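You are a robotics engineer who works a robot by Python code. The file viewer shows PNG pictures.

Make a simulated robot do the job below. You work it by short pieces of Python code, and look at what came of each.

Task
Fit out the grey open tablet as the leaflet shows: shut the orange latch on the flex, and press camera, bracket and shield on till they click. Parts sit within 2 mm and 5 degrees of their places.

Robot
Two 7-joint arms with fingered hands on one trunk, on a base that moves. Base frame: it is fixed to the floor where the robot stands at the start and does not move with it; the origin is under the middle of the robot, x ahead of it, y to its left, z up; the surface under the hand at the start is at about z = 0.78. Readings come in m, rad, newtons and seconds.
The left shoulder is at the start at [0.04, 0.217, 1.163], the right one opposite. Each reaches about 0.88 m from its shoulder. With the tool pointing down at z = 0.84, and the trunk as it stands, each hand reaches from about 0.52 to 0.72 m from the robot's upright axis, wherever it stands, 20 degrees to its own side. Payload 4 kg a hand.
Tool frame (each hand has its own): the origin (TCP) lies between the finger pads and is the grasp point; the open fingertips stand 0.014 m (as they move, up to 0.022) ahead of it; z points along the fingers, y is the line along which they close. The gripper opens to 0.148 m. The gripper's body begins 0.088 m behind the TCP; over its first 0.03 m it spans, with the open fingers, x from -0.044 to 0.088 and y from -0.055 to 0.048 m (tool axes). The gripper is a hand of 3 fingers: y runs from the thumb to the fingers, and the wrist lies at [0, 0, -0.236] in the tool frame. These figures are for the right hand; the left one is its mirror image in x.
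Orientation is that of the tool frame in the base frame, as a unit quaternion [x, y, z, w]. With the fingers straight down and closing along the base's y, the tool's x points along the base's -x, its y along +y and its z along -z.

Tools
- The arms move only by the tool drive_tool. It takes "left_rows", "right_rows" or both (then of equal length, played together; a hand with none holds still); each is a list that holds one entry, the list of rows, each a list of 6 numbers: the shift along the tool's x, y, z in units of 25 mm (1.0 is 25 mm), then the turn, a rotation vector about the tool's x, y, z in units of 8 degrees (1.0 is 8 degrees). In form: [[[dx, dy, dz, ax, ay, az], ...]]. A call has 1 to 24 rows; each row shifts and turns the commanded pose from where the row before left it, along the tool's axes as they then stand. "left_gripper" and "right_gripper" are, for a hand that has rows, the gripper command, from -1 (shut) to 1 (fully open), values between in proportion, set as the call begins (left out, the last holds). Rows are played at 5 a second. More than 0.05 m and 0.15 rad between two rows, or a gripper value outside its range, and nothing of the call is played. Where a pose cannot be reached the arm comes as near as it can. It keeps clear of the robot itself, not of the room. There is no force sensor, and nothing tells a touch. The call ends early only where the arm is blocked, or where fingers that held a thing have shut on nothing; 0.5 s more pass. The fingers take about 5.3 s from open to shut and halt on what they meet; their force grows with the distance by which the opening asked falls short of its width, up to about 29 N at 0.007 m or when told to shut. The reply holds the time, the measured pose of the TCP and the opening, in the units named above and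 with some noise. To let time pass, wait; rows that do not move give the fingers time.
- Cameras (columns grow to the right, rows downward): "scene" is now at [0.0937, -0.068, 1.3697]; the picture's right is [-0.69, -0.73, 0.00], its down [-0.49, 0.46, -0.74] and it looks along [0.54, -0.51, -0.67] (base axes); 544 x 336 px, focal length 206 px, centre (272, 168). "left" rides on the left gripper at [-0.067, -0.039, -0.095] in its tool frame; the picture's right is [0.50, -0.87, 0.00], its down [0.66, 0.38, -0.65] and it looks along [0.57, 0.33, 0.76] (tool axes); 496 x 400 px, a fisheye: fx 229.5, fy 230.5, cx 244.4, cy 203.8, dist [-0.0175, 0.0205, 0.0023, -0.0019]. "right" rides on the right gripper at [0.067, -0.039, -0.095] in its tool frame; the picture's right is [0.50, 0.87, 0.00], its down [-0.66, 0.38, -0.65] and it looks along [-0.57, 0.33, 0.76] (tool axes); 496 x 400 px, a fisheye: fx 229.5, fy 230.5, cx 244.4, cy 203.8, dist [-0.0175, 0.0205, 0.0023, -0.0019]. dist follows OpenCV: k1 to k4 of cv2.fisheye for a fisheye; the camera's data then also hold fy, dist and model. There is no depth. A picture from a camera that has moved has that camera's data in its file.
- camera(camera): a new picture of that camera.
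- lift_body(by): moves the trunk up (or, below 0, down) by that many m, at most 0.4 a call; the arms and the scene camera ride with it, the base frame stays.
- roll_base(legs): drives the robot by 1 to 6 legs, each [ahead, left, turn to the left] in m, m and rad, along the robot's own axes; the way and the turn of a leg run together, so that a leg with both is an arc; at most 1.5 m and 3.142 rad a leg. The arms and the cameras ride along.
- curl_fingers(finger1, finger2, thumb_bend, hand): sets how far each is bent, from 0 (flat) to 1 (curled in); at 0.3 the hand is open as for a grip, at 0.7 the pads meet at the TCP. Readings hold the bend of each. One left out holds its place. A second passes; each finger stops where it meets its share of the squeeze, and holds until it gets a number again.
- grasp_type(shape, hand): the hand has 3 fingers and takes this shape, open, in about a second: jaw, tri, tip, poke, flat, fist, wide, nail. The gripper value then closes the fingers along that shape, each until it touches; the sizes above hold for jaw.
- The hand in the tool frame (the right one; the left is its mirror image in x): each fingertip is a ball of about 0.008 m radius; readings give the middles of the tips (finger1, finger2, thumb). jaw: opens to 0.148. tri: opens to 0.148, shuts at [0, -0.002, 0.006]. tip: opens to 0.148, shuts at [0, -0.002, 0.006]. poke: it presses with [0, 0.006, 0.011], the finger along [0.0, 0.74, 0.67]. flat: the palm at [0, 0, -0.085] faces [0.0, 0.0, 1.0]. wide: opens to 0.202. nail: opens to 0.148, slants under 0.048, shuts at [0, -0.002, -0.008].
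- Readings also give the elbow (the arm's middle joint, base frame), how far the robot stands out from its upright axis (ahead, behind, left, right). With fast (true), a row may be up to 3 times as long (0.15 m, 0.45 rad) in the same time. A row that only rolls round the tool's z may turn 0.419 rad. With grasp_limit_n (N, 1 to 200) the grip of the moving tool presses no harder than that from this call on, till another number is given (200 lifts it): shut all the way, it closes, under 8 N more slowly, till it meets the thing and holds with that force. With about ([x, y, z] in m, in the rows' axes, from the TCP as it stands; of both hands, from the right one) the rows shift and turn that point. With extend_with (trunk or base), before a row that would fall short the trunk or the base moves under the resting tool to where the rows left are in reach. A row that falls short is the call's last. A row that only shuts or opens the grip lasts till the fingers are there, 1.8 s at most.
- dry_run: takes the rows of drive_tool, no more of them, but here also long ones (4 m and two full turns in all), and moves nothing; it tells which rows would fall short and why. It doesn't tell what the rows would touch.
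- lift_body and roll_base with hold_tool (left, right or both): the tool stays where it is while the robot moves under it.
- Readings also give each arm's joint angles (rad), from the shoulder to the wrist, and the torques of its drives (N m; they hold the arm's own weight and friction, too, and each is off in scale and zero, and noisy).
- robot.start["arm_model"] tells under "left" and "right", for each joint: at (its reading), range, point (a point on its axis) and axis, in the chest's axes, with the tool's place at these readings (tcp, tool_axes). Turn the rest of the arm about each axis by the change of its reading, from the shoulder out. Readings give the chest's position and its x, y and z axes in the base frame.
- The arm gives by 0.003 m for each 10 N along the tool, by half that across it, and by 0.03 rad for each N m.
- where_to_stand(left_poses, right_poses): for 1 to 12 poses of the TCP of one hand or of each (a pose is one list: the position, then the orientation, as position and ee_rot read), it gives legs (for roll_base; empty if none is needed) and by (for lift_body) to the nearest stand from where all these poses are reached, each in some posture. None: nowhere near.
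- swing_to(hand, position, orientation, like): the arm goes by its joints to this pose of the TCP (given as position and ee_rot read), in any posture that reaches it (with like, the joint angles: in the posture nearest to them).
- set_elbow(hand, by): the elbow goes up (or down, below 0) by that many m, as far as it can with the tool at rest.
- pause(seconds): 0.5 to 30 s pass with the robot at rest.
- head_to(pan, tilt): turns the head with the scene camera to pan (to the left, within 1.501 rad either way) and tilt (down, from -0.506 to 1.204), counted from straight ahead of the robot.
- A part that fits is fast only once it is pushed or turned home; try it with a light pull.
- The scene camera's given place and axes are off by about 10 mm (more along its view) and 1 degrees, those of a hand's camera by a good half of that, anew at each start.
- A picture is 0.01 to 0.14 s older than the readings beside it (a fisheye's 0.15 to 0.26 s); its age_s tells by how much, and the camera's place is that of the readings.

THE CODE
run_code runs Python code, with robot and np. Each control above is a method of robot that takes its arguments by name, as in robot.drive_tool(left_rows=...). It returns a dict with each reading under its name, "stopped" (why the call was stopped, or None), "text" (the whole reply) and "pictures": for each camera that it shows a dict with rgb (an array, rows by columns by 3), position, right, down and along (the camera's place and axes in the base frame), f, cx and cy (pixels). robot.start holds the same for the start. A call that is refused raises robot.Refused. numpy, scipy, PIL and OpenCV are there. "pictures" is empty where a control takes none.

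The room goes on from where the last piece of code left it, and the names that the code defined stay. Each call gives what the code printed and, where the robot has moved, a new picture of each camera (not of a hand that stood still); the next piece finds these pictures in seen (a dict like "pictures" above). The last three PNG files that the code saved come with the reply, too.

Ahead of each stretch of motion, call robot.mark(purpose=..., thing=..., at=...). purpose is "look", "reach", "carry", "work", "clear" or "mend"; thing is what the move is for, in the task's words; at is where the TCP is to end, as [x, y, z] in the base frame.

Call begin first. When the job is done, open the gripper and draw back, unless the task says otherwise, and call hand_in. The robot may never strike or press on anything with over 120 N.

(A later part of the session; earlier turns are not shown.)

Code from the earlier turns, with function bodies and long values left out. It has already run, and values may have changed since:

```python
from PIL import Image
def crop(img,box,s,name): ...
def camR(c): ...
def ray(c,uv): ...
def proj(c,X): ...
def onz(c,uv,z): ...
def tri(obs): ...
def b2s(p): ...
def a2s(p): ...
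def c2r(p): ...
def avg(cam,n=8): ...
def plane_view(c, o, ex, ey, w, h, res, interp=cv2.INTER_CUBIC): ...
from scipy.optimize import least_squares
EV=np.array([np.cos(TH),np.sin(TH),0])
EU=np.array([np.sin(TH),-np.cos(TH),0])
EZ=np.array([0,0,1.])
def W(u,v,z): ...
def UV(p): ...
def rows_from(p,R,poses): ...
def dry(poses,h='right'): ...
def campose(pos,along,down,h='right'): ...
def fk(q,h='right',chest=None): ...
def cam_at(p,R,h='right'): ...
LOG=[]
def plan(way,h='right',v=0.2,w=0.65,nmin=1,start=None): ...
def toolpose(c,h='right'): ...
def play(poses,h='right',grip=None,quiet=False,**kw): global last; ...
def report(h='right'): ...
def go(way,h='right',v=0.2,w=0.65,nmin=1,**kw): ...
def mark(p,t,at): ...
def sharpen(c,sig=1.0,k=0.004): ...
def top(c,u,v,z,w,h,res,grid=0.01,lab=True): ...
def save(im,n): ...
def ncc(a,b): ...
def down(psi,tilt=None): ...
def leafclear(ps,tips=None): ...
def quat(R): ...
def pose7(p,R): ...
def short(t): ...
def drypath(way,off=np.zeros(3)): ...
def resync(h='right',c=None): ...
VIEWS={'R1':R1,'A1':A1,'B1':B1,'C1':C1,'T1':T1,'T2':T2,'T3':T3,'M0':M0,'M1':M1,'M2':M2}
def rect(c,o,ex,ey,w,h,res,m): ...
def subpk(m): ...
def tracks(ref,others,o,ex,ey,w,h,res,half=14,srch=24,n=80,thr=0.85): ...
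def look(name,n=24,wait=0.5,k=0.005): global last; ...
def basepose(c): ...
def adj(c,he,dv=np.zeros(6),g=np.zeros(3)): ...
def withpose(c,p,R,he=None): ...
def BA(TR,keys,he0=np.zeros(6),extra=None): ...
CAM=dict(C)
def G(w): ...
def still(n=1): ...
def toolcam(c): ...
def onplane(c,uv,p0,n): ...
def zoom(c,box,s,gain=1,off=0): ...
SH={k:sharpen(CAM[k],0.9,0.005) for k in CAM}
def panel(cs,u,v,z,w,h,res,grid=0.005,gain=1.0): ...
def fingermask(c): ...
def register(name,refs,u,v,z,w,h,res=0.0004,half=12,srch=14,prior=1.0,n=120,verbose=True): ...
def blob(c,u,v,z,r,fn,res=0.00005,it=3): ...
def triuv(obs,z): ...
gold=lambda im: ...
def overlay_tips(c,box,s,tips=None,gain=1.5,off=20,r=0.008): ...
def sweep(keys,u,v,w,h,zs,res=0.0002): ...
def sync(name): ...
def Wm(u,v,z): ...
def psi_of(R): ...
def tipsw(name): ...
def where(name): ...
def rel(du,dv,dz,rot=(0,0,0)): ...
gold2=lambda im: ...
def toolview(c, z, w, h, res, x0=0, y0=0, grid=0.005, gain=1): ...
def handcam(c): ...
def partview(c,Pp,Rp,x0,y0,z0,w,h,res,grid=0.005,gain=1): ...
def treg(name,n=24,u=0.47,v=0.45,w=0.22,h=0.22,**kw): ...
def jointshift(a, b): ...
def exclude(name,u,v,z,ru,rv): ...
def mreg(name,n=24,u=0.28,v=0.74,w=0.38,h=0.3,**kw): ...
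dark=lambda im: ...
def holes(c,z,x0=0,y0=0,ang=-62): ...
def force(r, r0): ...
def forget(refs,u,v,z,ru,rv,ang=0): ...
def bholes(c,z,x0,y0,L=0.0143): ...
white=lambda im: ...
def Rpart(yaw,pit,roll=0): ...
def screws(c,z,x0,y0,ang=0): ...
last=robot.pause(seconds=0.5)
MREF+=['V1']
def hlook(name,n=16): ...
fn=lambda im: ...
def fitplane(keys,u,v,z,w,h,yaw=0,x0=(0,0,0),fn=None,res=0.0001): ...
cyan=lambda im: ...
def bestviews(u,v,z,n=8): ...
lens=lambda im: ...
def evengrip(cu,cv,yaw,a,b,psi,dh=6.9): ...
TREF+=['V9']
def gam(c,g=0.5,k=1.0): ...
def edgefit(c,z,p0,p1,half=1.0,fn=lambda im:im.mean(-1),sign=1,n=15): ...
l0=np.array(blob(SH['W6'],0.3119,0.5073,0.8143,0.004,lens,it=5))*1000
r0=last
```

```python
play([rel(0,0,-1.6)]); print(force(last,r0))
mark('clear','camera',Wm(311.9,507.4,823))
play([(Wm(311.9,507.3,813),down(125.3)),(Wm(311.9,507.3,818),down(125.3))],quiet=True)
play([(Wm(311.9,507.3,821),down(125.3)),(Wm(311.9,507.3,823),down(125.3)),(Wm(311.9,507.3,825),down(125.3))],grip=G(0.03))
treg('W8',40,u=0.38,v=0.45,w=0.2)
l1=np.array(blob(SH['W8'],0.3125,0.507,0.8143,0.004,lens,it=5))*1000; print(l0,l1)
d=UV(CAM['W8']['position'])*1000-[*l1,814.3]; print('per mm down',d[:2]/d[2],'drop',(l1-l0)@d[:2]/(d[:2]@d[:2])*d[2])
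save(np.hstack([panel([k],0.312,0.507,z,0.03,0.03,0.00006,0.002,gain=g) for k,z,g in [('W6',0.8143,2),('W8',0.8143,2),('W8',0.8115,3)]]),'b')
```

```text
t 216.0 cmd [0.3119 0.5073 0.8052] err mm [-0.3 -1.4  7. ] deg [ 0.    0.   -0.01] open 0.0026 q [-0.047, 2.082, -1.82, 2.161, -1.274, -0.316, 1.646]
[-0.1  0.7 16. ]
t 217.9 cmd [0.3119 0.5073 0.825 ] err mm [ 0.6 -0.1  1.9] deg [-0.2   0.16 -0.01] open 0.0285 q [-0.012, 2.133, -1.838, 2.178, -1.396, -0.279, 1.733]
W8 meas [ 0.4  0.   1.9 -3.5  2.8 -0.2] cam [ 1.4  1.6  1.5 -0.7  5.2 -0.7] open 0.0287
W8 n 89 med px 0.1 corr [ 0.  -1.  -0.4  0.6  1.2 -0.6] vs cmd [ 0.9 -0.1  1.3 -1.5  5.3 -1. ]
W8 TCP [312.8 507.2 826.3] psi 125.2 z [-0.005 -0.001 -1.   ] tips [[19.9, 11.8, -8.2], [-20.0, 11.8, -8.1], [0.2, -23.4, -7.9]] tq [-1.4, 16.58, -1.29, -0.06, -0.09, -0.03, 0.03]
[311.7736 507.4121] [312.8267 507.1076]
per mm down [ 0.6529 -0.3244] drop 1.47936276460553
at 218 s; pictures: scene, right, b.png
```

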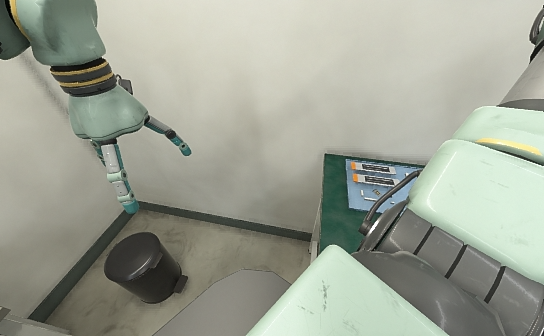

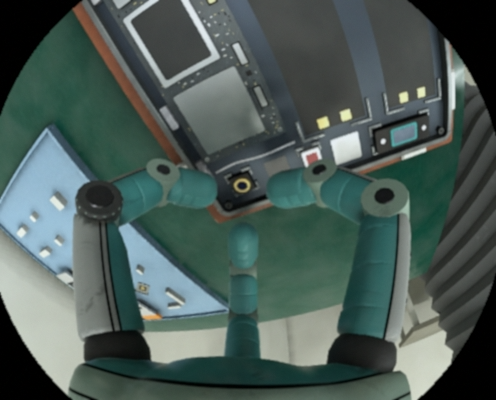

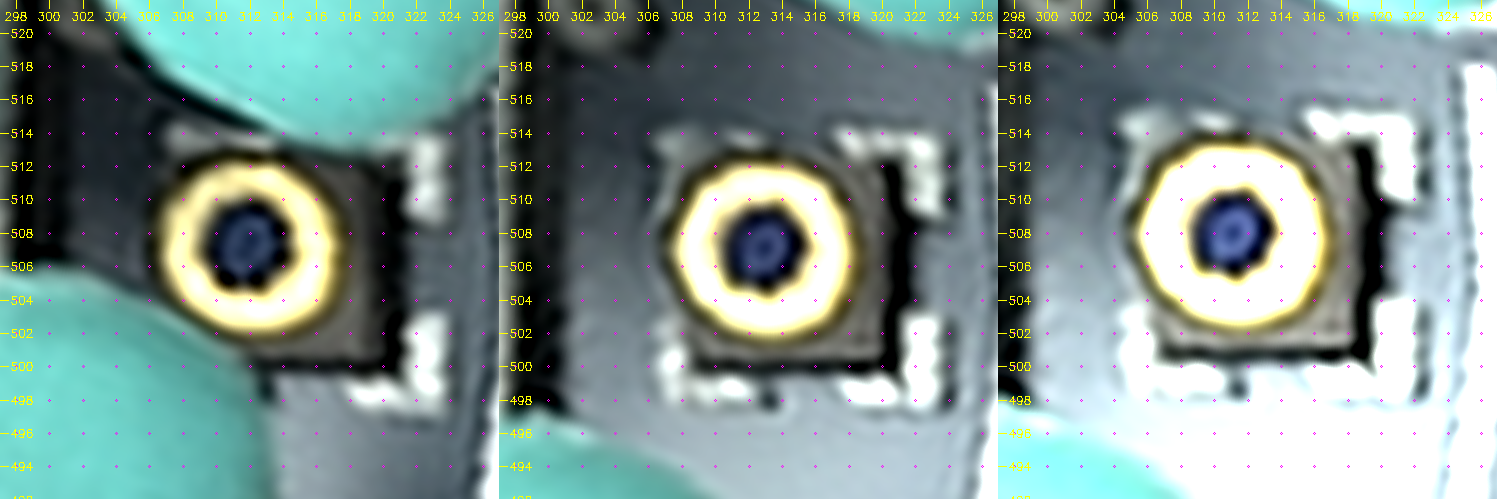

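```python
TREF+=['W8']; MREF+=['W1']; forget(['W1'],260.2,694.7,788,10,10,28)
seen_=set()
for i,(h,cm,r) in enumerate(LOG):
    k=round(r['right_opening']*250)
    if r['right_opening']>0.028 and k not in seen_:
        seen_.add(k); t=np.array(r['right_fingertips'])*1000; print(i,r['right_shape'],r['right_opening'],np.hypot(t[:,0],t[:,1]).round(1),t[:,2].round(1),r['right_bend'])
for p in [(130,765),(200,765),(270,765),(130,831),(200,831),(270,831)]: print(p,bestviews(*p,795,5))
save(np.vstack([panel([k],0.197,0.797,0.7955,0.2,0.13,0.00016,0.01) for k in ['M1']]),'a')
```

```text
0 jaw 0.1479 [81.4 82.7 82.1] [6.5 5.8 5.8] [0.3, 0.3, 0.3]
7 nail 0.0338 [24.1 24.  24.8] [-8.  -8.  -8.3] [0.66, 0.66, 0.54]
18 nail 0.0348 [26.3 26.2 25.6] [-8.7 -8.  -8. ] [0.65, 0.65, 0.53]
27 nail 0.0293 [22.9 22.9 22.9] [-8.5 -8.2 -7.9] [0.67, 0.67, 0.55]
(130, 765) [(143, 'V2', [60.0, -97.0, 87.0]), (144, 'V3', [58.0, -97.0, 88.0]), (154, 'V4', [60.0, -97.0, 104.0]), (173, 'U1', [83.0, -116.0, 97.0]), (236, 'W3', [209.0, -67.0, 86.0])]
(200, 765) [(131, 'V2', [-10.0, -97.0, 87.0]), (139, 'V1', [-10.0, -96.0, 100.0]), (145, 'U4', [33.0, -110.0, 88.0]), (146, 'U2', [54.0, -101.0, 91.0]), (149, 'U3', [19.0, -117.0, 90.0])]
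(270, 765) [(97, 'N3', [-24.0, -0.0, 94.0]), (99, 'N4', [-25.0, -1.0, 96.0]), (100, 'N5', [-25.0, -1.0, 96.0]), (103, 'N2', [-25.0, 0.0, 100.0]), (115, 'N6', [-25.0, 0.0, 112.0])]
(130, 831) [(222, 'U1', [83.0, -182.0, 97.0]), (222, 'U4', [103.0, -176.0, 88.0]), (223, 'U3', [89.0, -183.0, 90.0]), (227, 'U2', [124.0, -167.0, 91.0]), (234, 'U6', [144.0, -163.0, 87.0])]
(200, 831) [(124, 'N3', [46.0, -66.0, 94.0]), (126, 'N4', [45.0, -67.0, 96.0]), (126, 'N5', [45.0, -67.0, 96.0]), (128, 'N2', [45.0, -66.0, 100.0]), (137, 'N6', [45.0, -66.0, 112.0])]
(270, 831) [(132, 'N6', [-25.0, -66.0, 112.0]), (142, 'N1', [-22.0, -60.0, 127.0]), (146, 'M3', [-22.0, -61.0, 131.0]), (148, 'M2', [-21.0, -64.0, 132.0]), (166, 'K3', [89.0, -107.0, 91.0])]
at 218 s; pictures: a.png
```

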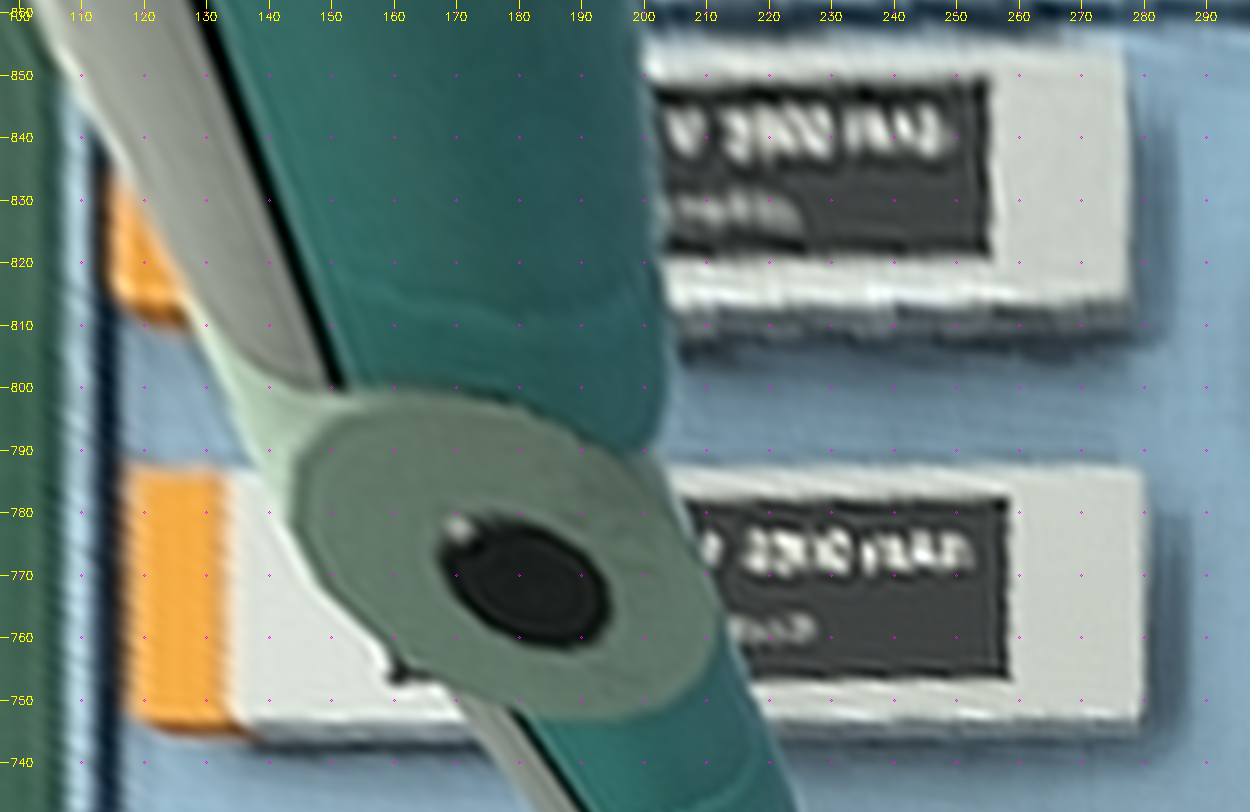

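```python
zs=np.arange(0.790,0.800,0.0001)
print(sweep(['V1','U1','U3','U2'],0.21,0.768,0.04,0.02,zs), sweep(['V1','U1','W1'],0.245,0.768,0.02,0.02,zs), sweep(['N6','V1','U1'],0.235,0.838,0.04,0.02,zs))
save(np.vstack([panel([k],0.197,0.767,0.7955,0.19,0.06,0.00014,0.01) for k in ['V1','U1','W1']]),'a')
save(np.vstack([panel([k],0.197,0.832,0.7955,0.19,0.06,0.00014,0.01) for k in ['N6','N1']]),'b')
for p in [(325,390),(485,390),(325,442),(485,442)]: print(p,bestviews(*p,809,5))
```

```text
code10:15: RuntimeWarning: invalid value encountered in scalar divide
  a=a.astype(float).mean(-1);b=b.astype(float).mean(-1);a-=a.mean();b-=b.mean();return (a*b).sum()/np.sqrt((a*a).sum()*(b*b).sum())
(np.float64(0.796), np.float64(0.663)) (np.float64(0.79), np.float64(nan)) (np.float64(0.79), np.float64(nan))
(325, 390) [(117, 'U10', [-21.0, -57.0, 101.0]), (119, 'U9', [-21.0, -57.0, 102.0]), (120, 'V6', [53.0, 39.0, 101.0]), (123, 'U11', [-17.0, 2.0, 122.0]), (127, 'U8', [-20.0, -59.0, 111.0])]
(485, 390) [(105, 'P7', [-26.0, 28.0, 97.0]), (106, 'P6', [-26.0, 28.0, 99.0]), (109, 'P5', [-28.0, 28.0, 102.0]), (110, 'K11', [44.0, -15.0, 100.0]), (110, 'Q10', [-8.0, 14.0, 109.0])]
(325, 442) [(115, 'V6', [53.0, -13.0, 101.0]), (119, 'W7', [58.0, 29.0, 100.0]), (120, 'W5', [58.0, 31.0, 101.0]), (124, 'V7', [53.0, -13.0, 111.0]), (125, 'V5', [54.0, -13.0, 112.0])]
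(485, 442) [(103, 'P7', [-26.0, -24.0, 97.0]), (105, 'P6', [-26.0, -24.0, 99.0]), (105, 'Q12', [-5.0, -37.0, 98.0]), (105, 'Q13', [-5.0, -37.0, 98.0]), (106, 'Q15', [-5.0, -37.0, 99.0])]
at 218 s; pictures: a.png, b.png
```

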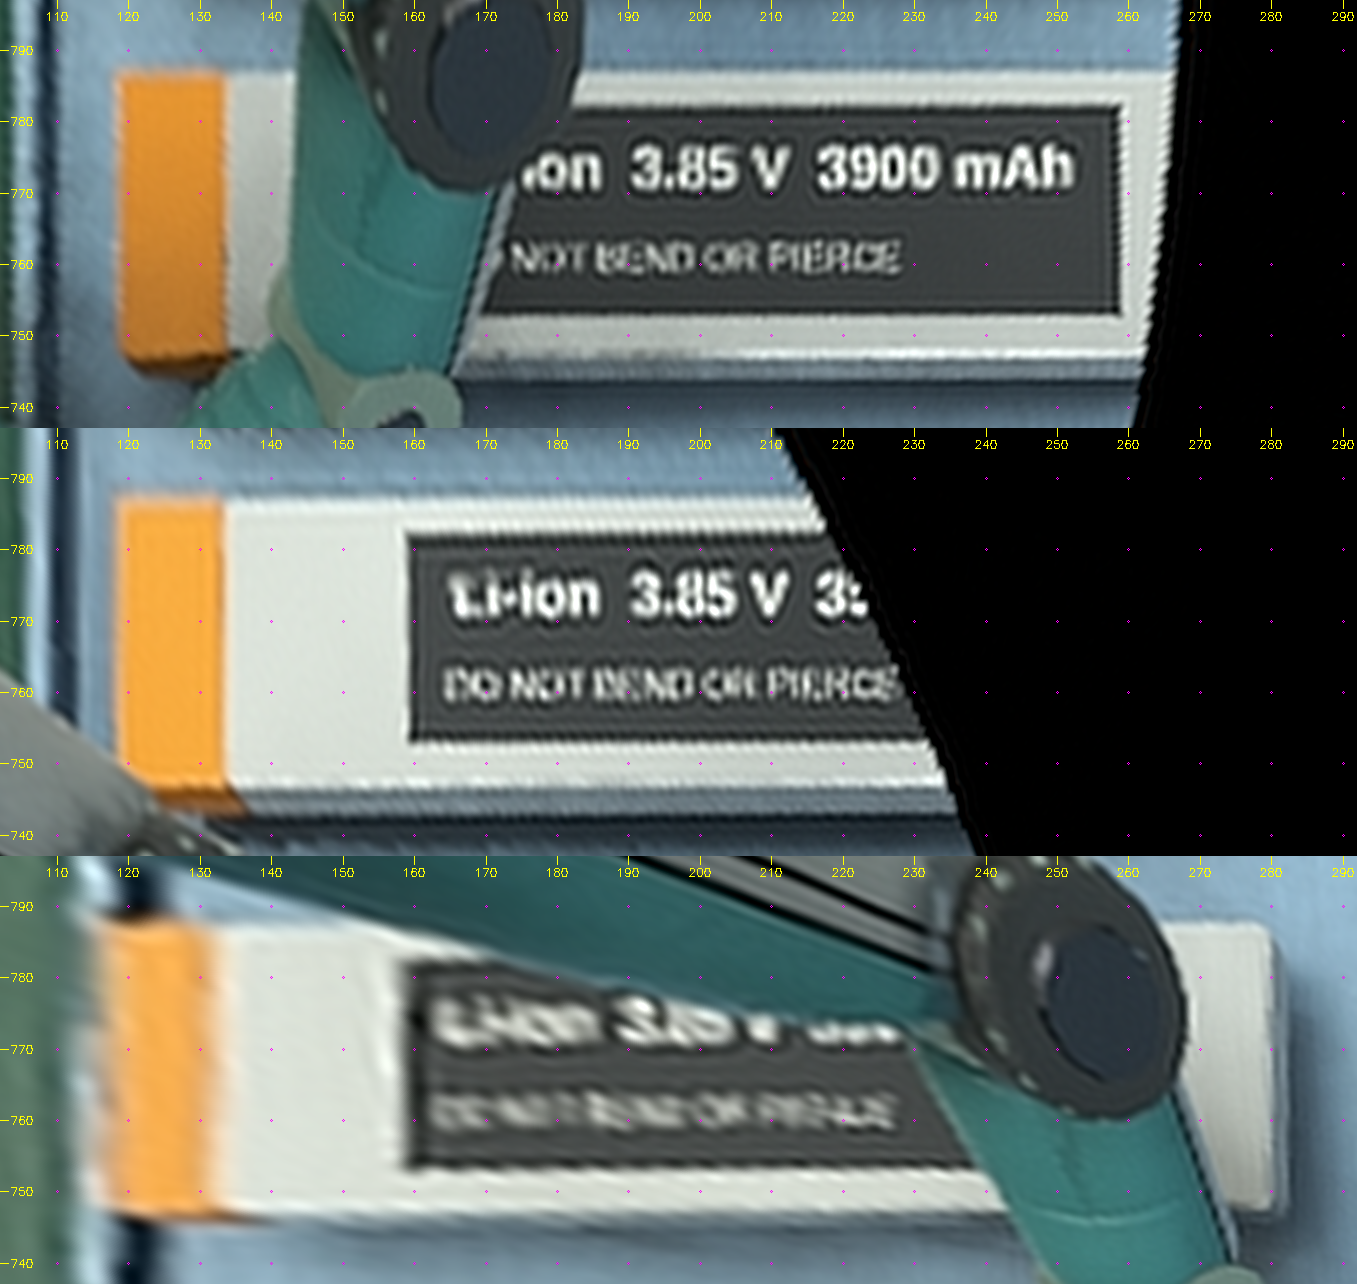

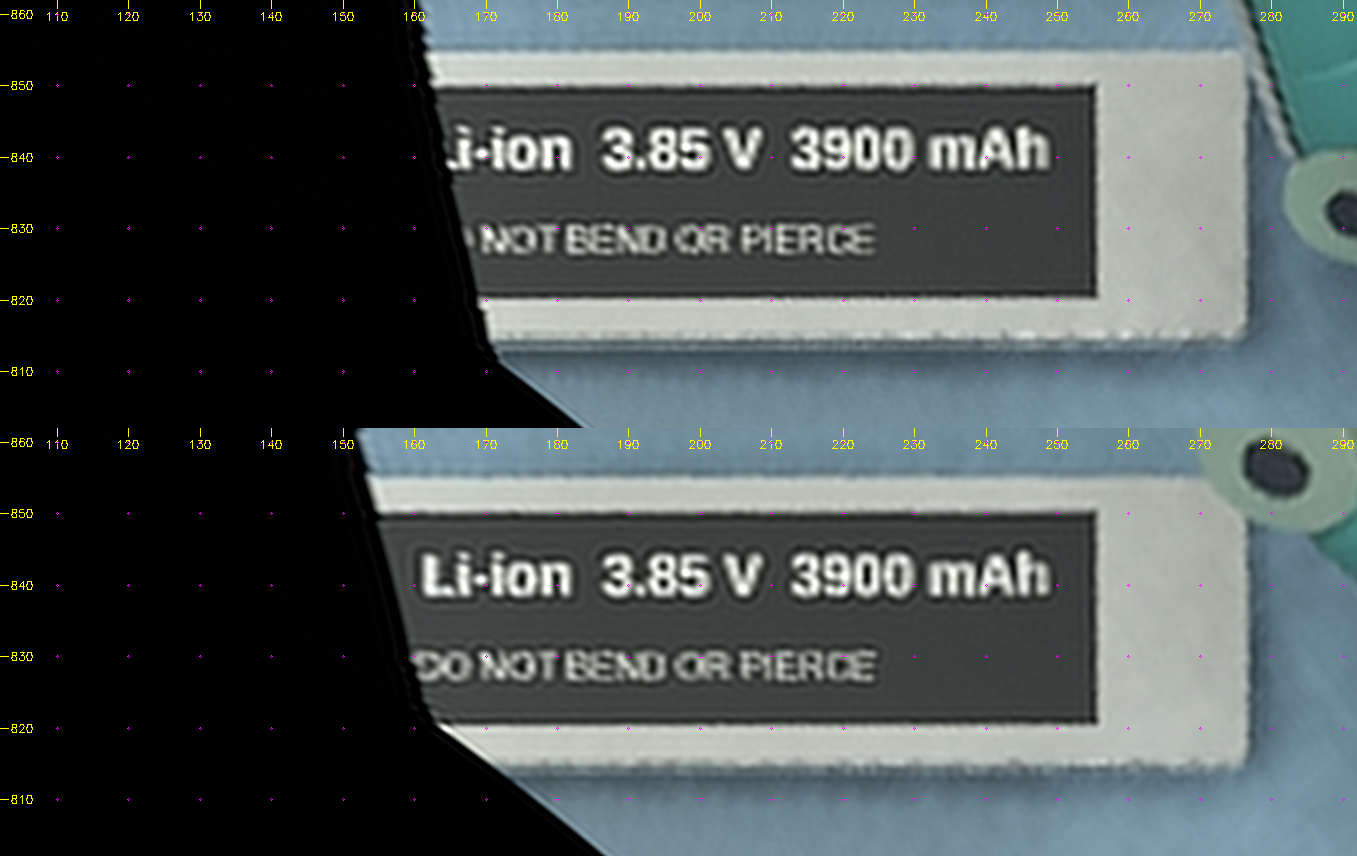

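```python
from scipy.ndimage import map_coordinates,gaussian_filter1d,spline_filter
def Wv(a): a=np.atleast_2d(a); return (a[:,0:1]*EU+a[:,1:2]*EV+a[:,2:3]*EZ)/1000
def bat_edges(sh):
    x0,x1,lw,L,Wd,xo,dz=sh; E=[]
    def add(p,q,n,out,kind):
        for t in np.linspace(0.06,0.94,n): E.append((np.array(p)*(1-t)+np.array(q)*t,np.array(out,float),kind))
    add((x0,lw,0),(x1,lw,0),30,(0,1,0),'lab'); add((x0,-lw,0),(x1,-lw,0),30,(0,-1,0),'lab')
    add((x0,-lw,0),(x0,lw,0),14,(-1,0,0),'lab'); add((x1,-lw,0),(x1,lw,0),14,(1,0,0),'lab')
    add((xo,-Wd,dz),(xo,Wd,dz),14,(1,0,0),'or')
    add((-L,-Wd,dz),(-L,Wd,dz),14,(-1,0,0),'oend'); add((L,-Wd,dz),(L,Wd,dz),14,(1,0,0),'end')
    add((xo,Wd,dz),(L,Wd,dz),30,(0,1,0),'side'); add((xo,-Wd,dz),(L,-Wd,dz),30,(0,-1,0),'side')
    return np.array([e[0] for e in E]),np.array([e[1] for e in E]),[e[2] for e in E]
def pworld(x,P): return Wm(*x[:3])+Rpart(*x[3:6]).apply(Wv(P))
def findedges(c,x,P,N,K,mask,half=3.0):
    im=c['rgbf'].astype(float); lum=im.mean(-1); org=im[...,0]-im[...,2]
    a=proj(c,pworld(x,P)); T=np.cross(N,[0,0,1.]); t=proj(c,pworld(x,P+0.3*T))-a; t/=np.linalg.norm(t,axis=1)[:,None]
    n=np.c_[-t[:,1],t[:,0]]; n*=np.sign(((proj(c,pworld(x,P+0.3*N))-a)*n).sum(1))[:,None]
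    s=np.arange(-half-1,half+1.01,0.05); o=[]; SL=spline_filter(lum); SO=spline_filter(org)
    for i in range(len(P)):
        q=a[i]+s[:,None]*n[i]
        if q.min()<2 or q[:,0].max()>493 or q[:,1].max()>397 or not mask[q[:,1].astype(int),q[:,0].astype(int)].all(): continue
        src,sg={'lab':(SL,1),'or':(SO,-1),'oend':(SO,-1),'end':(SL,-1),'side':(SL,-1)}[K[i]]
        g=np.gradient(gaussian_filter1d(map_coordinates(src,[q[:,1],q[:,0]],order=3,prefilter=False),8),0.05)*sg; g=g[20:-20]; j=int(np.argmax(g))
        if 2<j<len(g)-3 and g[j]>9: o.append((i,q[j+20],n[i]))
    return o
def vmask(k):
    if 'mask0' not in VIEWS[k]: VIEWS[k]['mask0']=fingermask(VIEWS[k])
    return VIEWS[k]['mask0']
def batfit(keys,x,sh,fitshape=False,halves=(5,3,2),cams=None,prior=None,verbose=True,wsil=0.3):
    x=np.array(x,float); sh=np.array(sh,float); cams=cams or [CAM[k] for k in keys]; xi=x.copy()
    for half in halves:
        P,N,K=bat_edges(sh); obs=[findedges(c,x,P,N,K,vmask(k),half) for k,c in zip(keys,cams)]
        def f(y,raw=False):
            PP=bat_edges(y[6:])[0] if fitshape else P; Xw=pworld(y,PP); r=[]
            for c,o in zip(cams,obs):
                if o: i=[e[0] for e in o]; r.append(((proj(c,Xw[i])-[e[1] for e in o])*[e[2] for e in o]).sum(1)*[1 if K[j] in('lab','or') else wsil for j in i])
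            r=np.concatenate(r)
            return r if raw or prior is None else np.r_[r,0.25*(y[:6]-xi)/prior]
        s=least_squares(f,np.r_[x,sh] if fitshape else x,loss='soft_l1' if half>3 else 'cauchy',f_scale=0.25)
        x=s.x[:6]; sh=s.x[6:] if fitshape else sh
    sd=np.sqrt(np.diag(np.linalg.pinv(s.jac.T@s.jac)))*0.25
    if verbose: print('pose',x.round(2),'n',[len(o) for o in obs],'med',np.median(np.abs(f(s.x,True))).round(2),'sd',sd[:6].round(2),('shape',sh.round(2)) if fitshape else '')
    return x,sh
sh0=[-39.7,59.8,14.6,81,20,-65.5,-0.2]
xA,shA=batfit(['V1','U1','U2','U3','W1','M1','N1','N6','V4'],[199,767.3,795.8,0,0,0],sh0,True)
xB,shB=batfit(['V1','U1','U2','U3','W1','M1','N1','N6','V4','K1'],[195.7,835,795.8,0,0,0],shA,True)
save(np.vstack([np.hstack([panel([k],u,v,0.8097,0.03,0.056,0.00008,gain=1.3) for k,u in ks]) for v,ks in [(0.4427,[('V5',0.328),('W8',0.328),('Q16',0.480),('K12',0.480)]),(0.3895,[('V5',0.328),('U11',0.328),('Q10',0.480),('P8',0.480)])]]),'a')
```

```text
pose [199.02 767.56 795.66   0.2   -0.73   0.13] n [100, 97, 113, 94, 77, 61, 72, 75, 114] med 0.11 sd [0.1  0.05 0.05 0.07 0.11 0.07] ('shape', array([-39.74,  59.61,  14.93,  80.73,  20.3 , -66.02,  -0.54]))
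pose [195.45 835.08 795.7   -0.03   0.26  -0.16] n [70, 59, 55, 50, 57, 51, 127, 113, 85, 97] med 0.14 sd [0.14 0.05 0.06 0.07 0.19 0.07] ('shape', array([-39.14,  60.02,  14.81,  81.26,  20.26, -65.82,  -0.73]))
at 218 s; pictures: a.png
```

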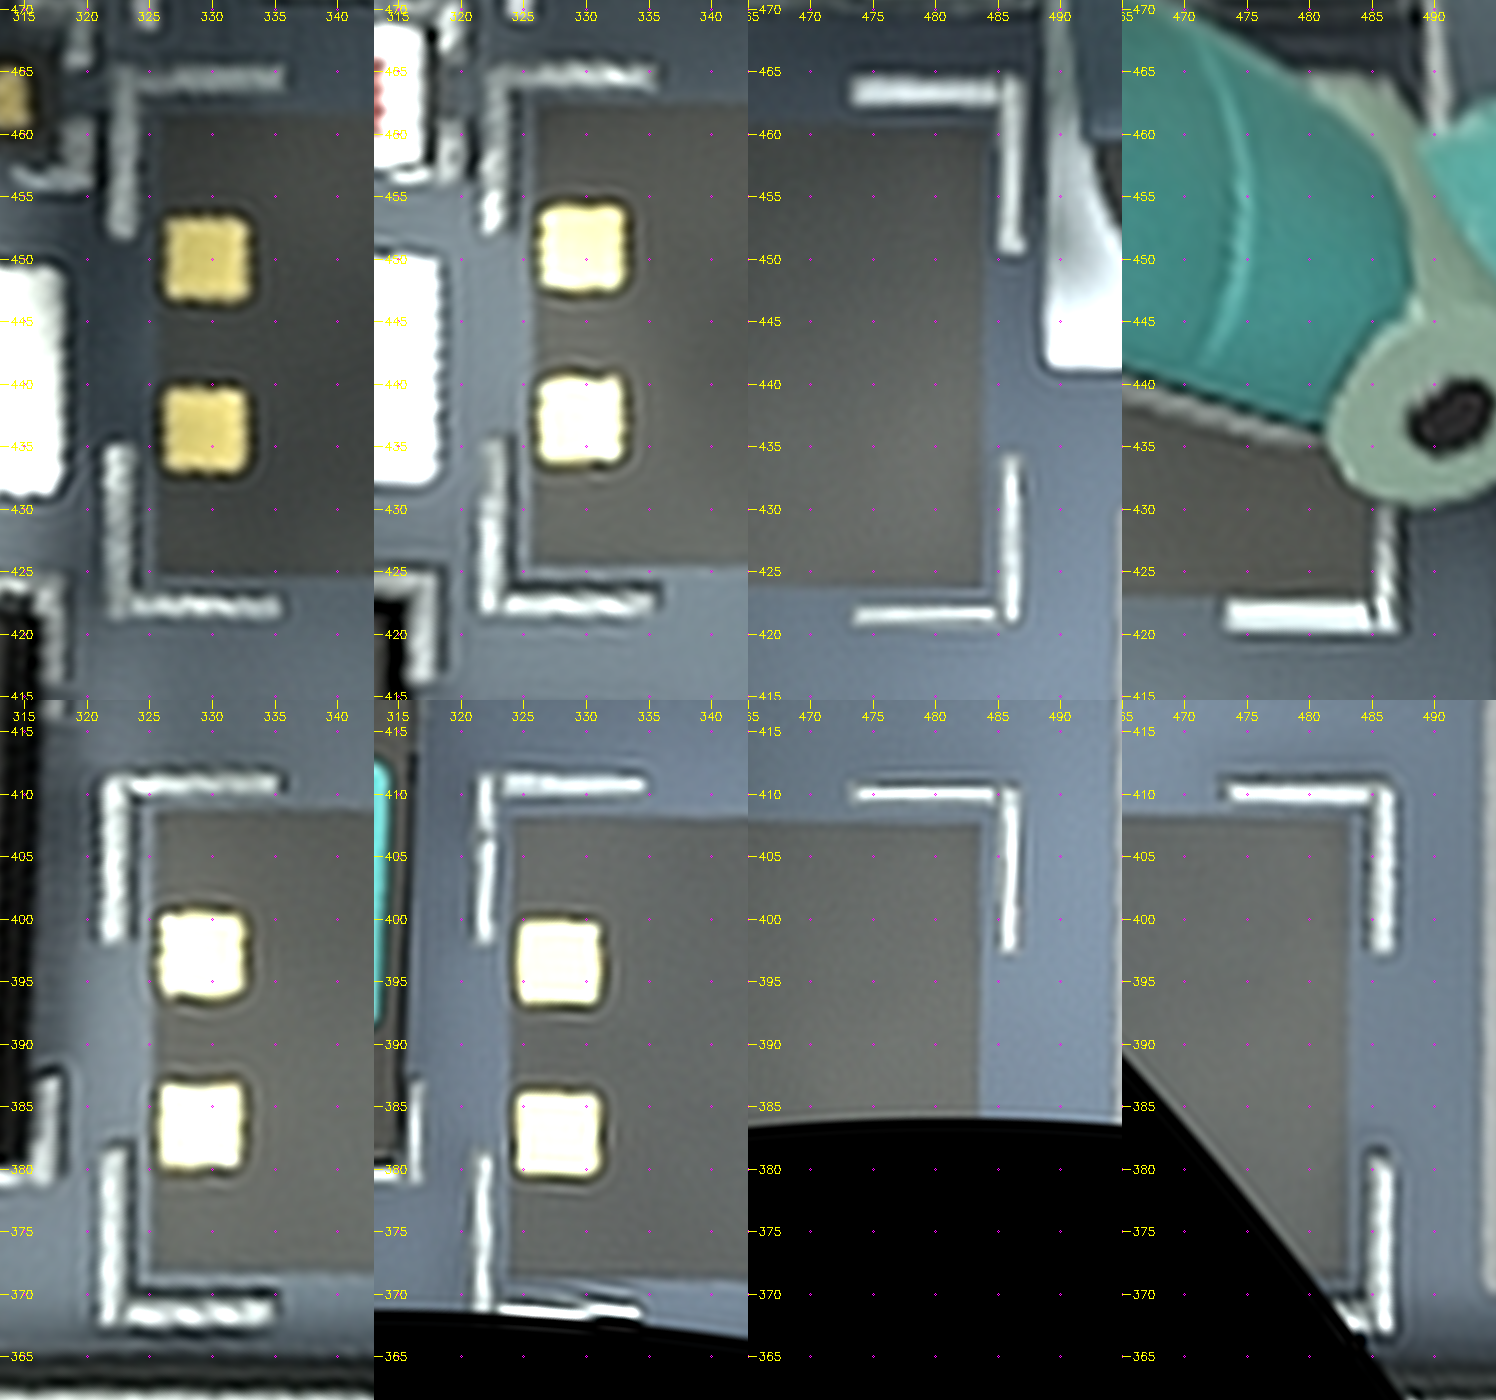

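```python
SHB=(shA+shB)/2; print(SHB)
sync('W8')
mark('reach','first battery',Wm(199,776.7,795))
ps=plan([(Wm(300,535,850),down(124)),(Wm(207,755,848),down(120.5)),(Wm(199,776.7,826),down(120.1))],v=0.22)
print(len(ps),short(dry(ps)))
play(ps,grip=G(0.057))
mreg('X1',24,u=0.24,v=0.72,w=0.34,h=0.3)
t=np.array(last['right_fingertips'])*1000; print(np.hypot(t[:,0],t[:,1]).round(1)); print(tipsw('X1').round(1))
batfit(['X1'],xA,SHB)
Image.fromarray(np.clip(SH['X1']['rgbf'],0,255).astype(np.uint8)).resize((992,800)).save('c.png')
```

```text
[-39.437   59.8189  14.871   80.9956  20.2779 -65.92    -0.6333]
9 every row is in reach
t 221.4 cmd [0.199  0.7767 0.826 ] err mm [-0.2 -0.5 -1.5] deg [ 0.19 -0.17  0.31] open 0.0567 q [0.117, 1.859, -1.007, 1.422, -1.255, 0.935, 1.206]
X1 meas [-0.5 -0.7 -1.7  3.3 -3.   5.4] cam [-1.4  0.8 -1.4  5.7 -3.6  4.4] open 0.0567
X1 n 50 med px 0.08 corr [ 0.1 -0.8 -0.4  0.6  0.7  2.5] vs cmd [-0.8 -0.8 -2.   5.1 -2.6  7.4]
X1 TCP [198.2 775.9 824. ] psi 120.5 z [ 0.003  0.005 -1.   ] tips [[31.9, 17.5, -2.7], [-30.8, 18.0, -2.8], [-0.4, -35.5, -2.3]] tq [4.13, 21.76, 4.04, -2.01, -0.15, -0.16, 0.06]
[36.4 35.7 35.5]
[[199.3 739.5 826.5]
 [167.  793.3 826.8]
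 [228.6 794.3 826.5]]
pose [198.72 767.36 795.85   0.42  -0.47   0.34] n [173] med 0.06 sd [0.04 0.05 0.15 0.06 0.3  0.14]
at 222 s; pictures: scene, right, c.png
```

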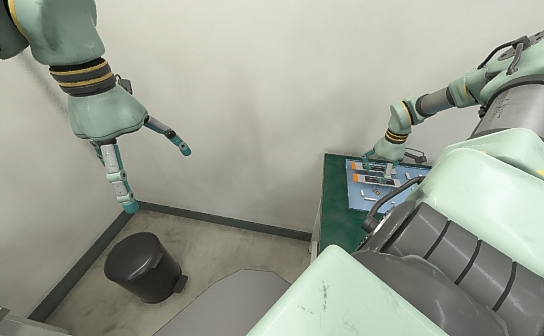

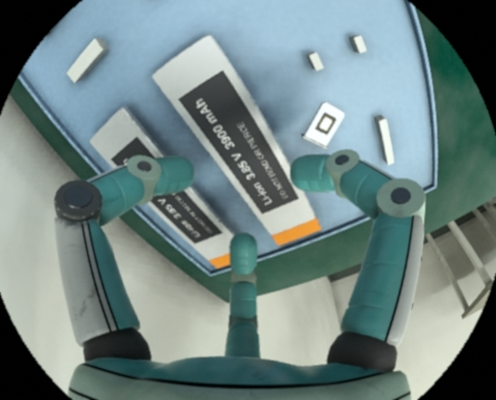

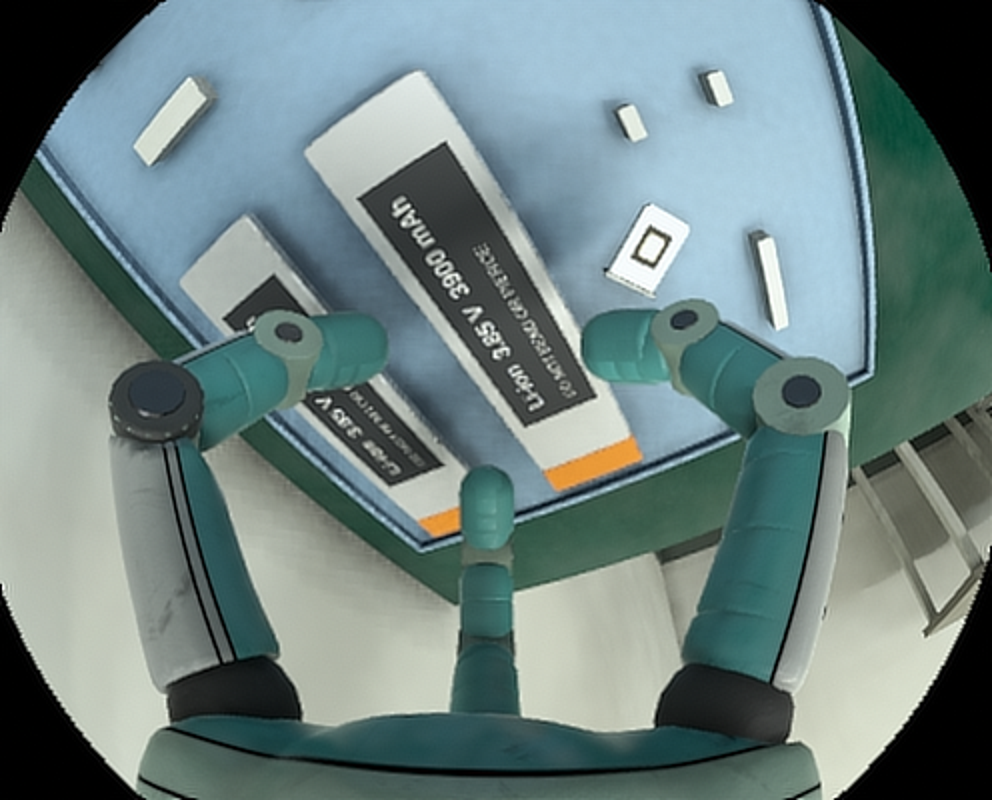

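```python
sync('X1')
go([(Wm(199,777.0,812),down(120.2)),(Wm(199,777.0,796.0),down(120.2))],v=0.04,grip=G(0.0645))
mreg('X2',24,u=0.24,v=0.72,w=0.34,h=0.3)
t=np.array(last['right_fingertips'])*1000; print(np.hypot(t[:,0],t[:,1]).round(1)); print(tipsw('X2').round(1))
batfit(['X2'],xA,SHB)
```

```text
t 223.2 cmd [0.199 0.777 0.796] err mm [0.6 1.1 1.2] deg [-0.06 -0.15 -0.49] open 0.0643 q [0.094, 1.796, -0.998, 1.377, -1.274, 0.913, 1.222]
X2 meas [ 0.6  1.   1.1 -1.1 -2.6 -8.5] cam [ 0.3  0.3  1.   0.7 -1.4 -8.8] open 0.0643
X2 n 56 med px 0.15 corr [-0.1 -0.5 -0.5  1.8  1.2  3.4] vs cmd [ 0.3  0.2  0.6  1.6 -0.8 -5.3]
X2 TCP [199.3 777.2 796.6] psi 119.9 z [ 0.001  0.002 -1.   ] tips [[34.8, 19.6, 2.2], [-35.0, 20.6, 2.0], [-0.5, -40.2, 2.3]] tq [3.68, 21.52, 3.75, -1.79, -0.16, -0.11, -0.04]
[39.9 40.6 40.2]
[[199.7 737.2 794.3]
 [164.  797.3 794.6]
 [233.9 797.7 794.3]]
pose [198.82 767.4  795.98   0.3   -0.2    0.39] n [154] med 0.07 sd [0.04 0.04 0.12 0.06 0.24 0.11]
at 224 s; pictures: scene, right
```

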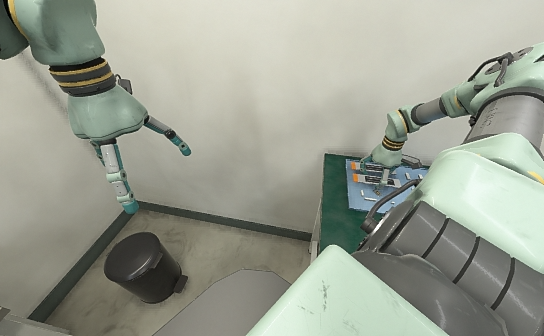

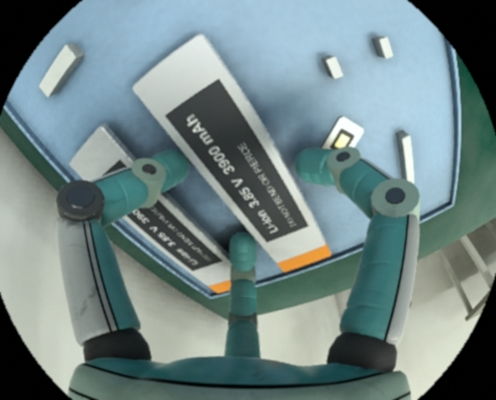

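```python
sync('X2')
play([(Wm(199.2,777.0,795.7),down(120.1))],grip=-1,grasp_limit_n=6)
t=np.array(last['right_fingertips'])*1000; print(t.round(1),np.hypot(t[:,0],t[:,1]).round(1))
mreg('X3',16,u=0.24,v=0.72,w=0.34,h=0.3); print(tipsw('X3').round(1))
batfit(['X3'],xA,SHB)
```

```text
t 224.5 cmd [0.1992 0.777  0.7957] err mm [0.7 1.3 1.1] deg [-0.06 -0.15 -0.39] open 0.0539 q [0.094, 1.792, -0.995, 1.374, -1.276, 0.916, 1.22]
[[ 29.   16.   -6.6]
 [-28.1  16.3  -6.9]
 [  0.2 -33.6  -5.5]] [33.1 32.5 33.6]
X3 meas [ 0.8  1.3  1.2 -1.1 -2.6 -6.8] cam [ 1.2  2.2  0.6 -0.7 -1.  -5.3] open 0.051
X3 n 69 med px 0.13 corr [-0.7 -0.8 -1.  -1.2 -1.6 -0.6] vs cmd [ 0.3  0.9 -0.1 -2.1 -3.4 -6.6]
X3 TCP [199.5 777.9 795.6] psi 119.7 z [ 0.003 -0.002 -1.   ] tips [[30.2, 16.7, -5.6], [-28.6, 16.9, -6.2], [0.0, -31.4, -7.8]] tq [3.35, 21.5, 3.85, -2.05, -0.14, 0.1, 0.0]
[[200.  743.4 801.3]
 [170.7 794.4 801.7]
 [226.8 793.5 803.5]]
pose [199.39 767.81 796.24   0.09   3.62   0.28] n [164] med 0.07 sd [0.03 0.04 0.11 0.05 0.24 0.1 ]
at 225 s; pictures: scene, right
```

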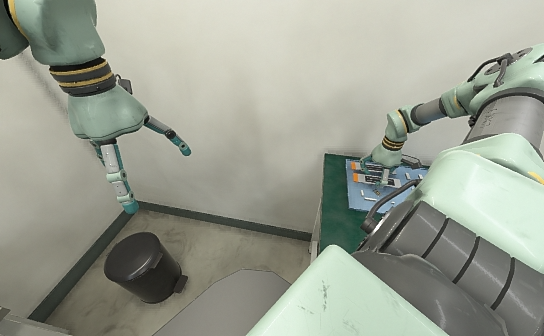

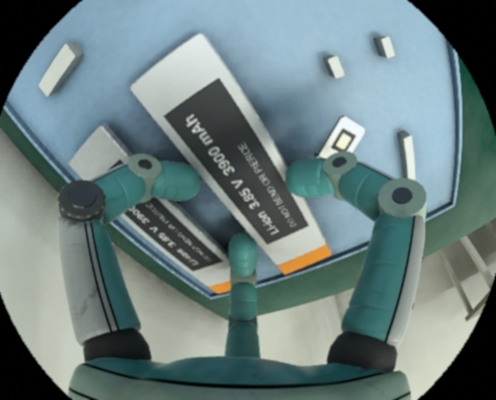

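```python
c=robot.camera(camera='right'); print({k:c[k] for k in c if k in('right_opening','right_fingertips','time_s','right_position')})
print(c['text'][:300])
def nowlook(name,n=16):
    global last
    r=robot.camera(camera='right')
    if 'right_fingertips' in r: last=r
    look(name,n,wait=0)
nowlook('X4'); register('X4',MREF,0.24,0.72,0.789,0.34,0.3,res=0.0003,half=12,srch=14,n=300); where('X4'); print(tipsw('X4').round(1))
batfit(['X4'],xA,SHB)
Image.fromarray(np.clip(SH['X4']['rgbf'],0,255).astype(np.uint8)).resize((992,800)).save('c.png')
```

```text
{}
taken
X4 meas [ 0.8  1.3  1.2 -1.1 -2.6 -6.8] cam [ 1.2  2.2  0.6 -0.7 -1.  -5.3] open 0.051
X4 n 68 med px 0.14 corr [-0.7 -0.9 -1.  -1.3 -1.6 -0.4] vs cmd [ 0.3  0.9 -0.1 -2.2 -3.4 -6.5]
X4 TCP [199.5 777.9 795.6] psi 119.7 z [ 0.003 -0.002 -1.   ] tips [[30.2, 16.7, -5.6], [-28.6, 16.9, -6.2], [0.0, -31.4, -7.8]] tq [3.35, 21.5, 3.85, -2.05, -0.14, 0.1, 0.0]
[[200.  743.4 801.3]
 [170.6 794.4 801.7]
 [226.8 793.5 803.5]]
pose [199.37 767.8  796.21   0.1    3.64   0.29] n [164] med 0.07 sd [0.03 0.04 0.11 0.05 0.25 0.1 ]
at 225 s; pictures: c.png
```

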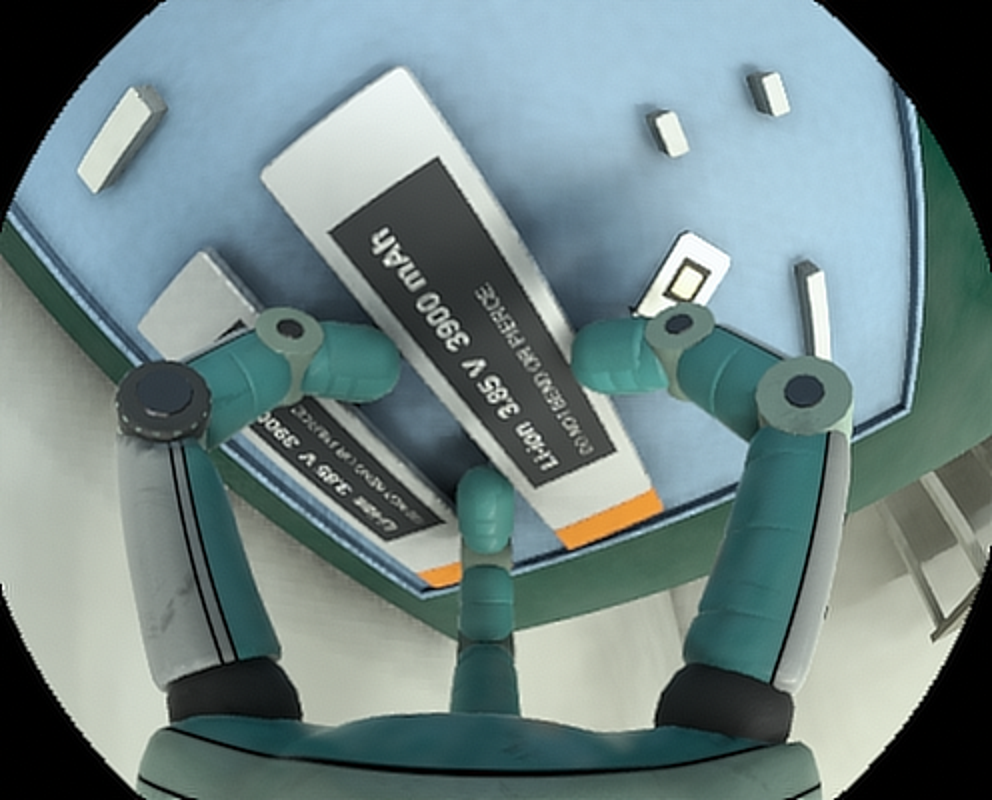

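```python
sync('X4')
mark('mend','first battery',Wm(199.3,777.1,793.6))
play(still(2)+[(Wm(199.3,777.1,793.6),down(120.0))],grip=G(0.061))
print((np.array(last['right_fingertips'])*1000).round(1))
play(still(1),grip=-1,grasp_limit_n=7)
t=np.array(last['right_fingertips'])*1000; print(t.round(1),np.hypot(t[:,0],t[:,1]).round(1))
mreg('X5',16,u=0.24,v=0.70,w=0.34,h=0.3); print(tipsw('X5').round(1))
batfit(['X5'],xA+[0,0,1,0,0,0],SHB)
```

```text
t 226.8 cmd [0.1993 0.7771 0.7936] err mm [-0.9 -1.4 -0.1] deg [-0.38  0.34  0.3 ] open 0.0611 q [0.099, 1.791, -1.004, 1.374, -1.262, 0.909, 1.204]
[[ 33.5  18.8  -0.5]
 [-34.1  18.9   0.2]
 [ -0.2 -37.7  -0.6]]
t 228.4 cmd [0.1993 0.7771 0.7936] err mm [-0.9 -1.9  0.3] deg [-0.38  0.34  0.3 ] open 0.0488 q [0.099, 1.791, -1.004, 1.374, -1.262, 0.913, 1.201]
[[ 28.9  17.3  -5.2]
 [-22.8  11.7  -9.9]
 [ -0.4 -31.3  -5.6]] [33.7 25.6 31.3]
X5 meas [-1.  -1.7 -0.4 -7.4  7.8  5.2] cam [-0.5  0.6  1.2 -3.5  7.3  6.5] open 0.0433
X5 n 43 med px 0.24 corr [ 0.1 -0.1  0.  -1.4  2.2  2.5] vs cmd [-0.6 -0.6  0.4 -6.9  9.8  8.4]
X5 TCP [198.7 776.5 794. ] psi 120.5 z [-0.01  -0.007 -1.   ] tips [[28.5, 17.2, -6.8], [-22.1, 11.0, -10.2], [-0.1, -29.3, -8.1]] tq [3.82, 21.38, 3.52, -2.22, -0.12, -0.21, -0.03]
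[[198.4 743.2 801. ]
 [178.1 790.  804.3]
 [223.9 791.5 801.8]]
pose [199.08 765.52 797.33   0.4   12.09   0.58] n [153] med 0.09 sd [0.03 0.04 0.1  0.06 0.27 0.1 ]
at 229 s; pictures: scene, right
```

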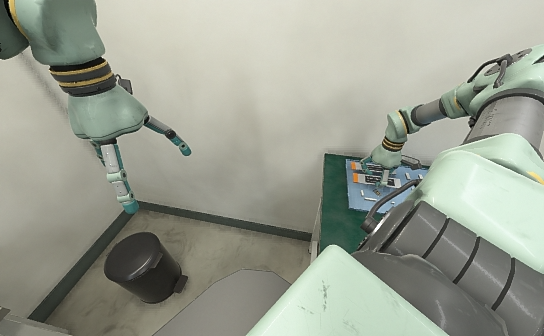

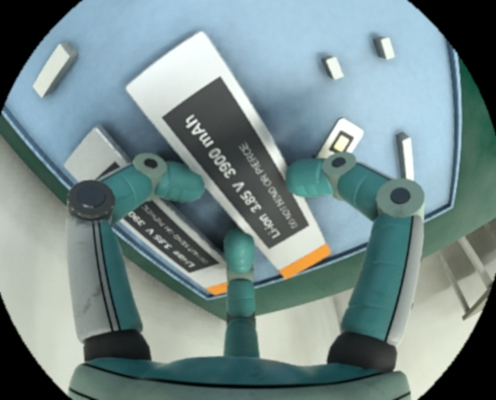

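```python
forget(MREF,199,767,795,86,26)
play(still(3),grip=G(0.061))
go([rel(0,0,10),(Wm(199,768,830),down(128))],v=0.06,grip=G(0.066))
mreg('X6',16,u=0.24,v=0.74,w=0.34,h=0.3); print(tipsw('X6').round(1))
xA2,_=batfit(['X6'],xA,SHB,halves=(8,5,3,2))
print(short(dry(plan([(Wm(199,758.5,825),down(180)),(Wm(199,758.5,808),down(180))]))))
print(short(dry([(Wm(199,758.5,825),down(180)),(Wm(199,758.5,808),down(180)),(Wm(199,758.5,850),down(180)),(Wm(404,380,850),down(180)),(Wm(404,380,826),down(180,(-6,0,0))),(Wm(404,380,860),down(180)),(Wm(195,826,850),down(180)),(Wm(195,826,808),down(180))])))
```

```text
t 230.4 cmd [0.1993 0.7771 0.7936] err mm [-0.9 -1.5 -0.4] deg [-0.38  0.34  0.3 ] open 0.0614 q [0.099, 1.791, -1.005, 1.374, -1.262, 0.909, 1.203]
t 231.7 cmd [0.199 0.768 0.83 ] err mm [-0.9 -0.2  1.3] deg [-0.31  0.11  0.21] open 0.0647 q [0.175, 1.88, -1.054, 1.461, -1.264, 0.941, 1.08]
X6 meas [-0.9 -0.2  1.4 -8.   2.8  1.7] cam [-0.7 -0.2  1.8 -5.6  3.5  2.3] open 0.0647
X6 n 30 med px 0.12 corr [-0.2  0.1 -1.2 -0.1  0.1  1.8] vs cmd [-0.9 -0.1  0.4 -6.9  3.2  3.8]
X6 TCP [198.1 767.9 830.4] psi 128.2 z [-0.003 -0.007 -1.   ] tips [[35.8, 20.9, 3.1], [-36.0, 21.0, 1.7], [0.3, -40.7, 2.8]] tq [3.07, 20.59, 4.19, -1.93, -0.16, -0.06, -0.05]
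[[203.8 726.8 827.6]
 [159.3 783.1 828.8]
 [230.2 792.8 827.4]]
pose [198.48 766.03 795.49   0.96  -0.67   0.41] n [189] med 0.08 sd [0.05 0.05 0.18 0.06 0.35 0.16] 
every row is in reach
every row is in reach
at 232 s; pictures: scene, right
```

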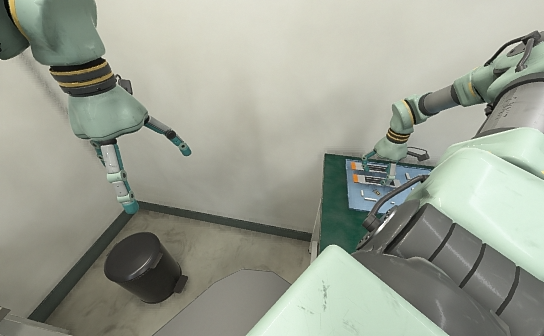

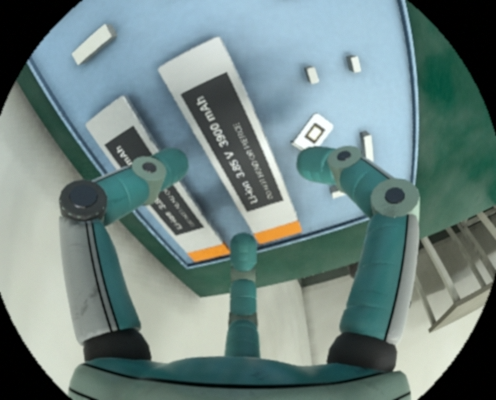

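```python
sync('X6')
mark('reach','first battery',Wm(198.8,756.6,809))
last=robot.grasp_type(shape='jaw',hand='right')
ps=plan([(Wm(198.8,756.4,824),down(180.8))],nmin=14)
play(ps,grip=G(0.066),grasp_limit_n=12)
mreg('X7',16,u=0.24,v=0.74,w=0.34,h=0.3); print(tipsw('X7').round(1))
t=np.array(last['right_fingertips'])*1000; print(np.hypot(t[:,0],t[:,1]).round(1),last['right_bend'])
batfit(['X7'],xA2,SHB)
Image.fromarray(np.clip(SH['X7']['rgbf'],0,255).astype(np.uint8)).resize((992,800)).save('c.png')
```

```text
t 236.2 cmd [0.1988 0.7564 0.824 ] err mm [-0.7 -0.9  0.9] deg [ 0.09 -0.07 -0.37] open 0.0665 q [0.239, 1.885, -1.124, 1.52, -1.309, 0.897, 0.234]
X7 meas [-0.9 -0.9  1.   4.   1.9 -3.7] cam [-0.6  1.5  1.4  4.3  2.8 -2.6] open 0.0665
X7 n 58 med px 0.08 corr [ 0.8  0.3 -0.7  3.  -1.3  0.4] vs cmd [ 0.1  0.6  0.5  7.2  1.1 -2.7]
X7 TCP [198.9 757.  824.5] psi -179.4 z [-0.001  0.007 -1.   ] tips [[35.1, 19.9, 5.7], [-35.6, 20.3, 6.1], [0.0, -41.4, 5.7]] tq [3.23, 21.2, 4.38, -1.63, -0.08, -0.16, 0.03]
[[234.2 737.6 818.6]
 [163.5 736.4 818.3]
 [198.4 798.5 819.1]]
[40.3 41.  41.4] [0.52, 0.52, 0.52]
pose [198.71 765.82 796.32   0.56   0.97   0.61] n [178] med 0.09 sd [0.04 0.04 0.16 0.06 0.32 0.14]
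at 237 s; pictures: scene, right, c.png
```

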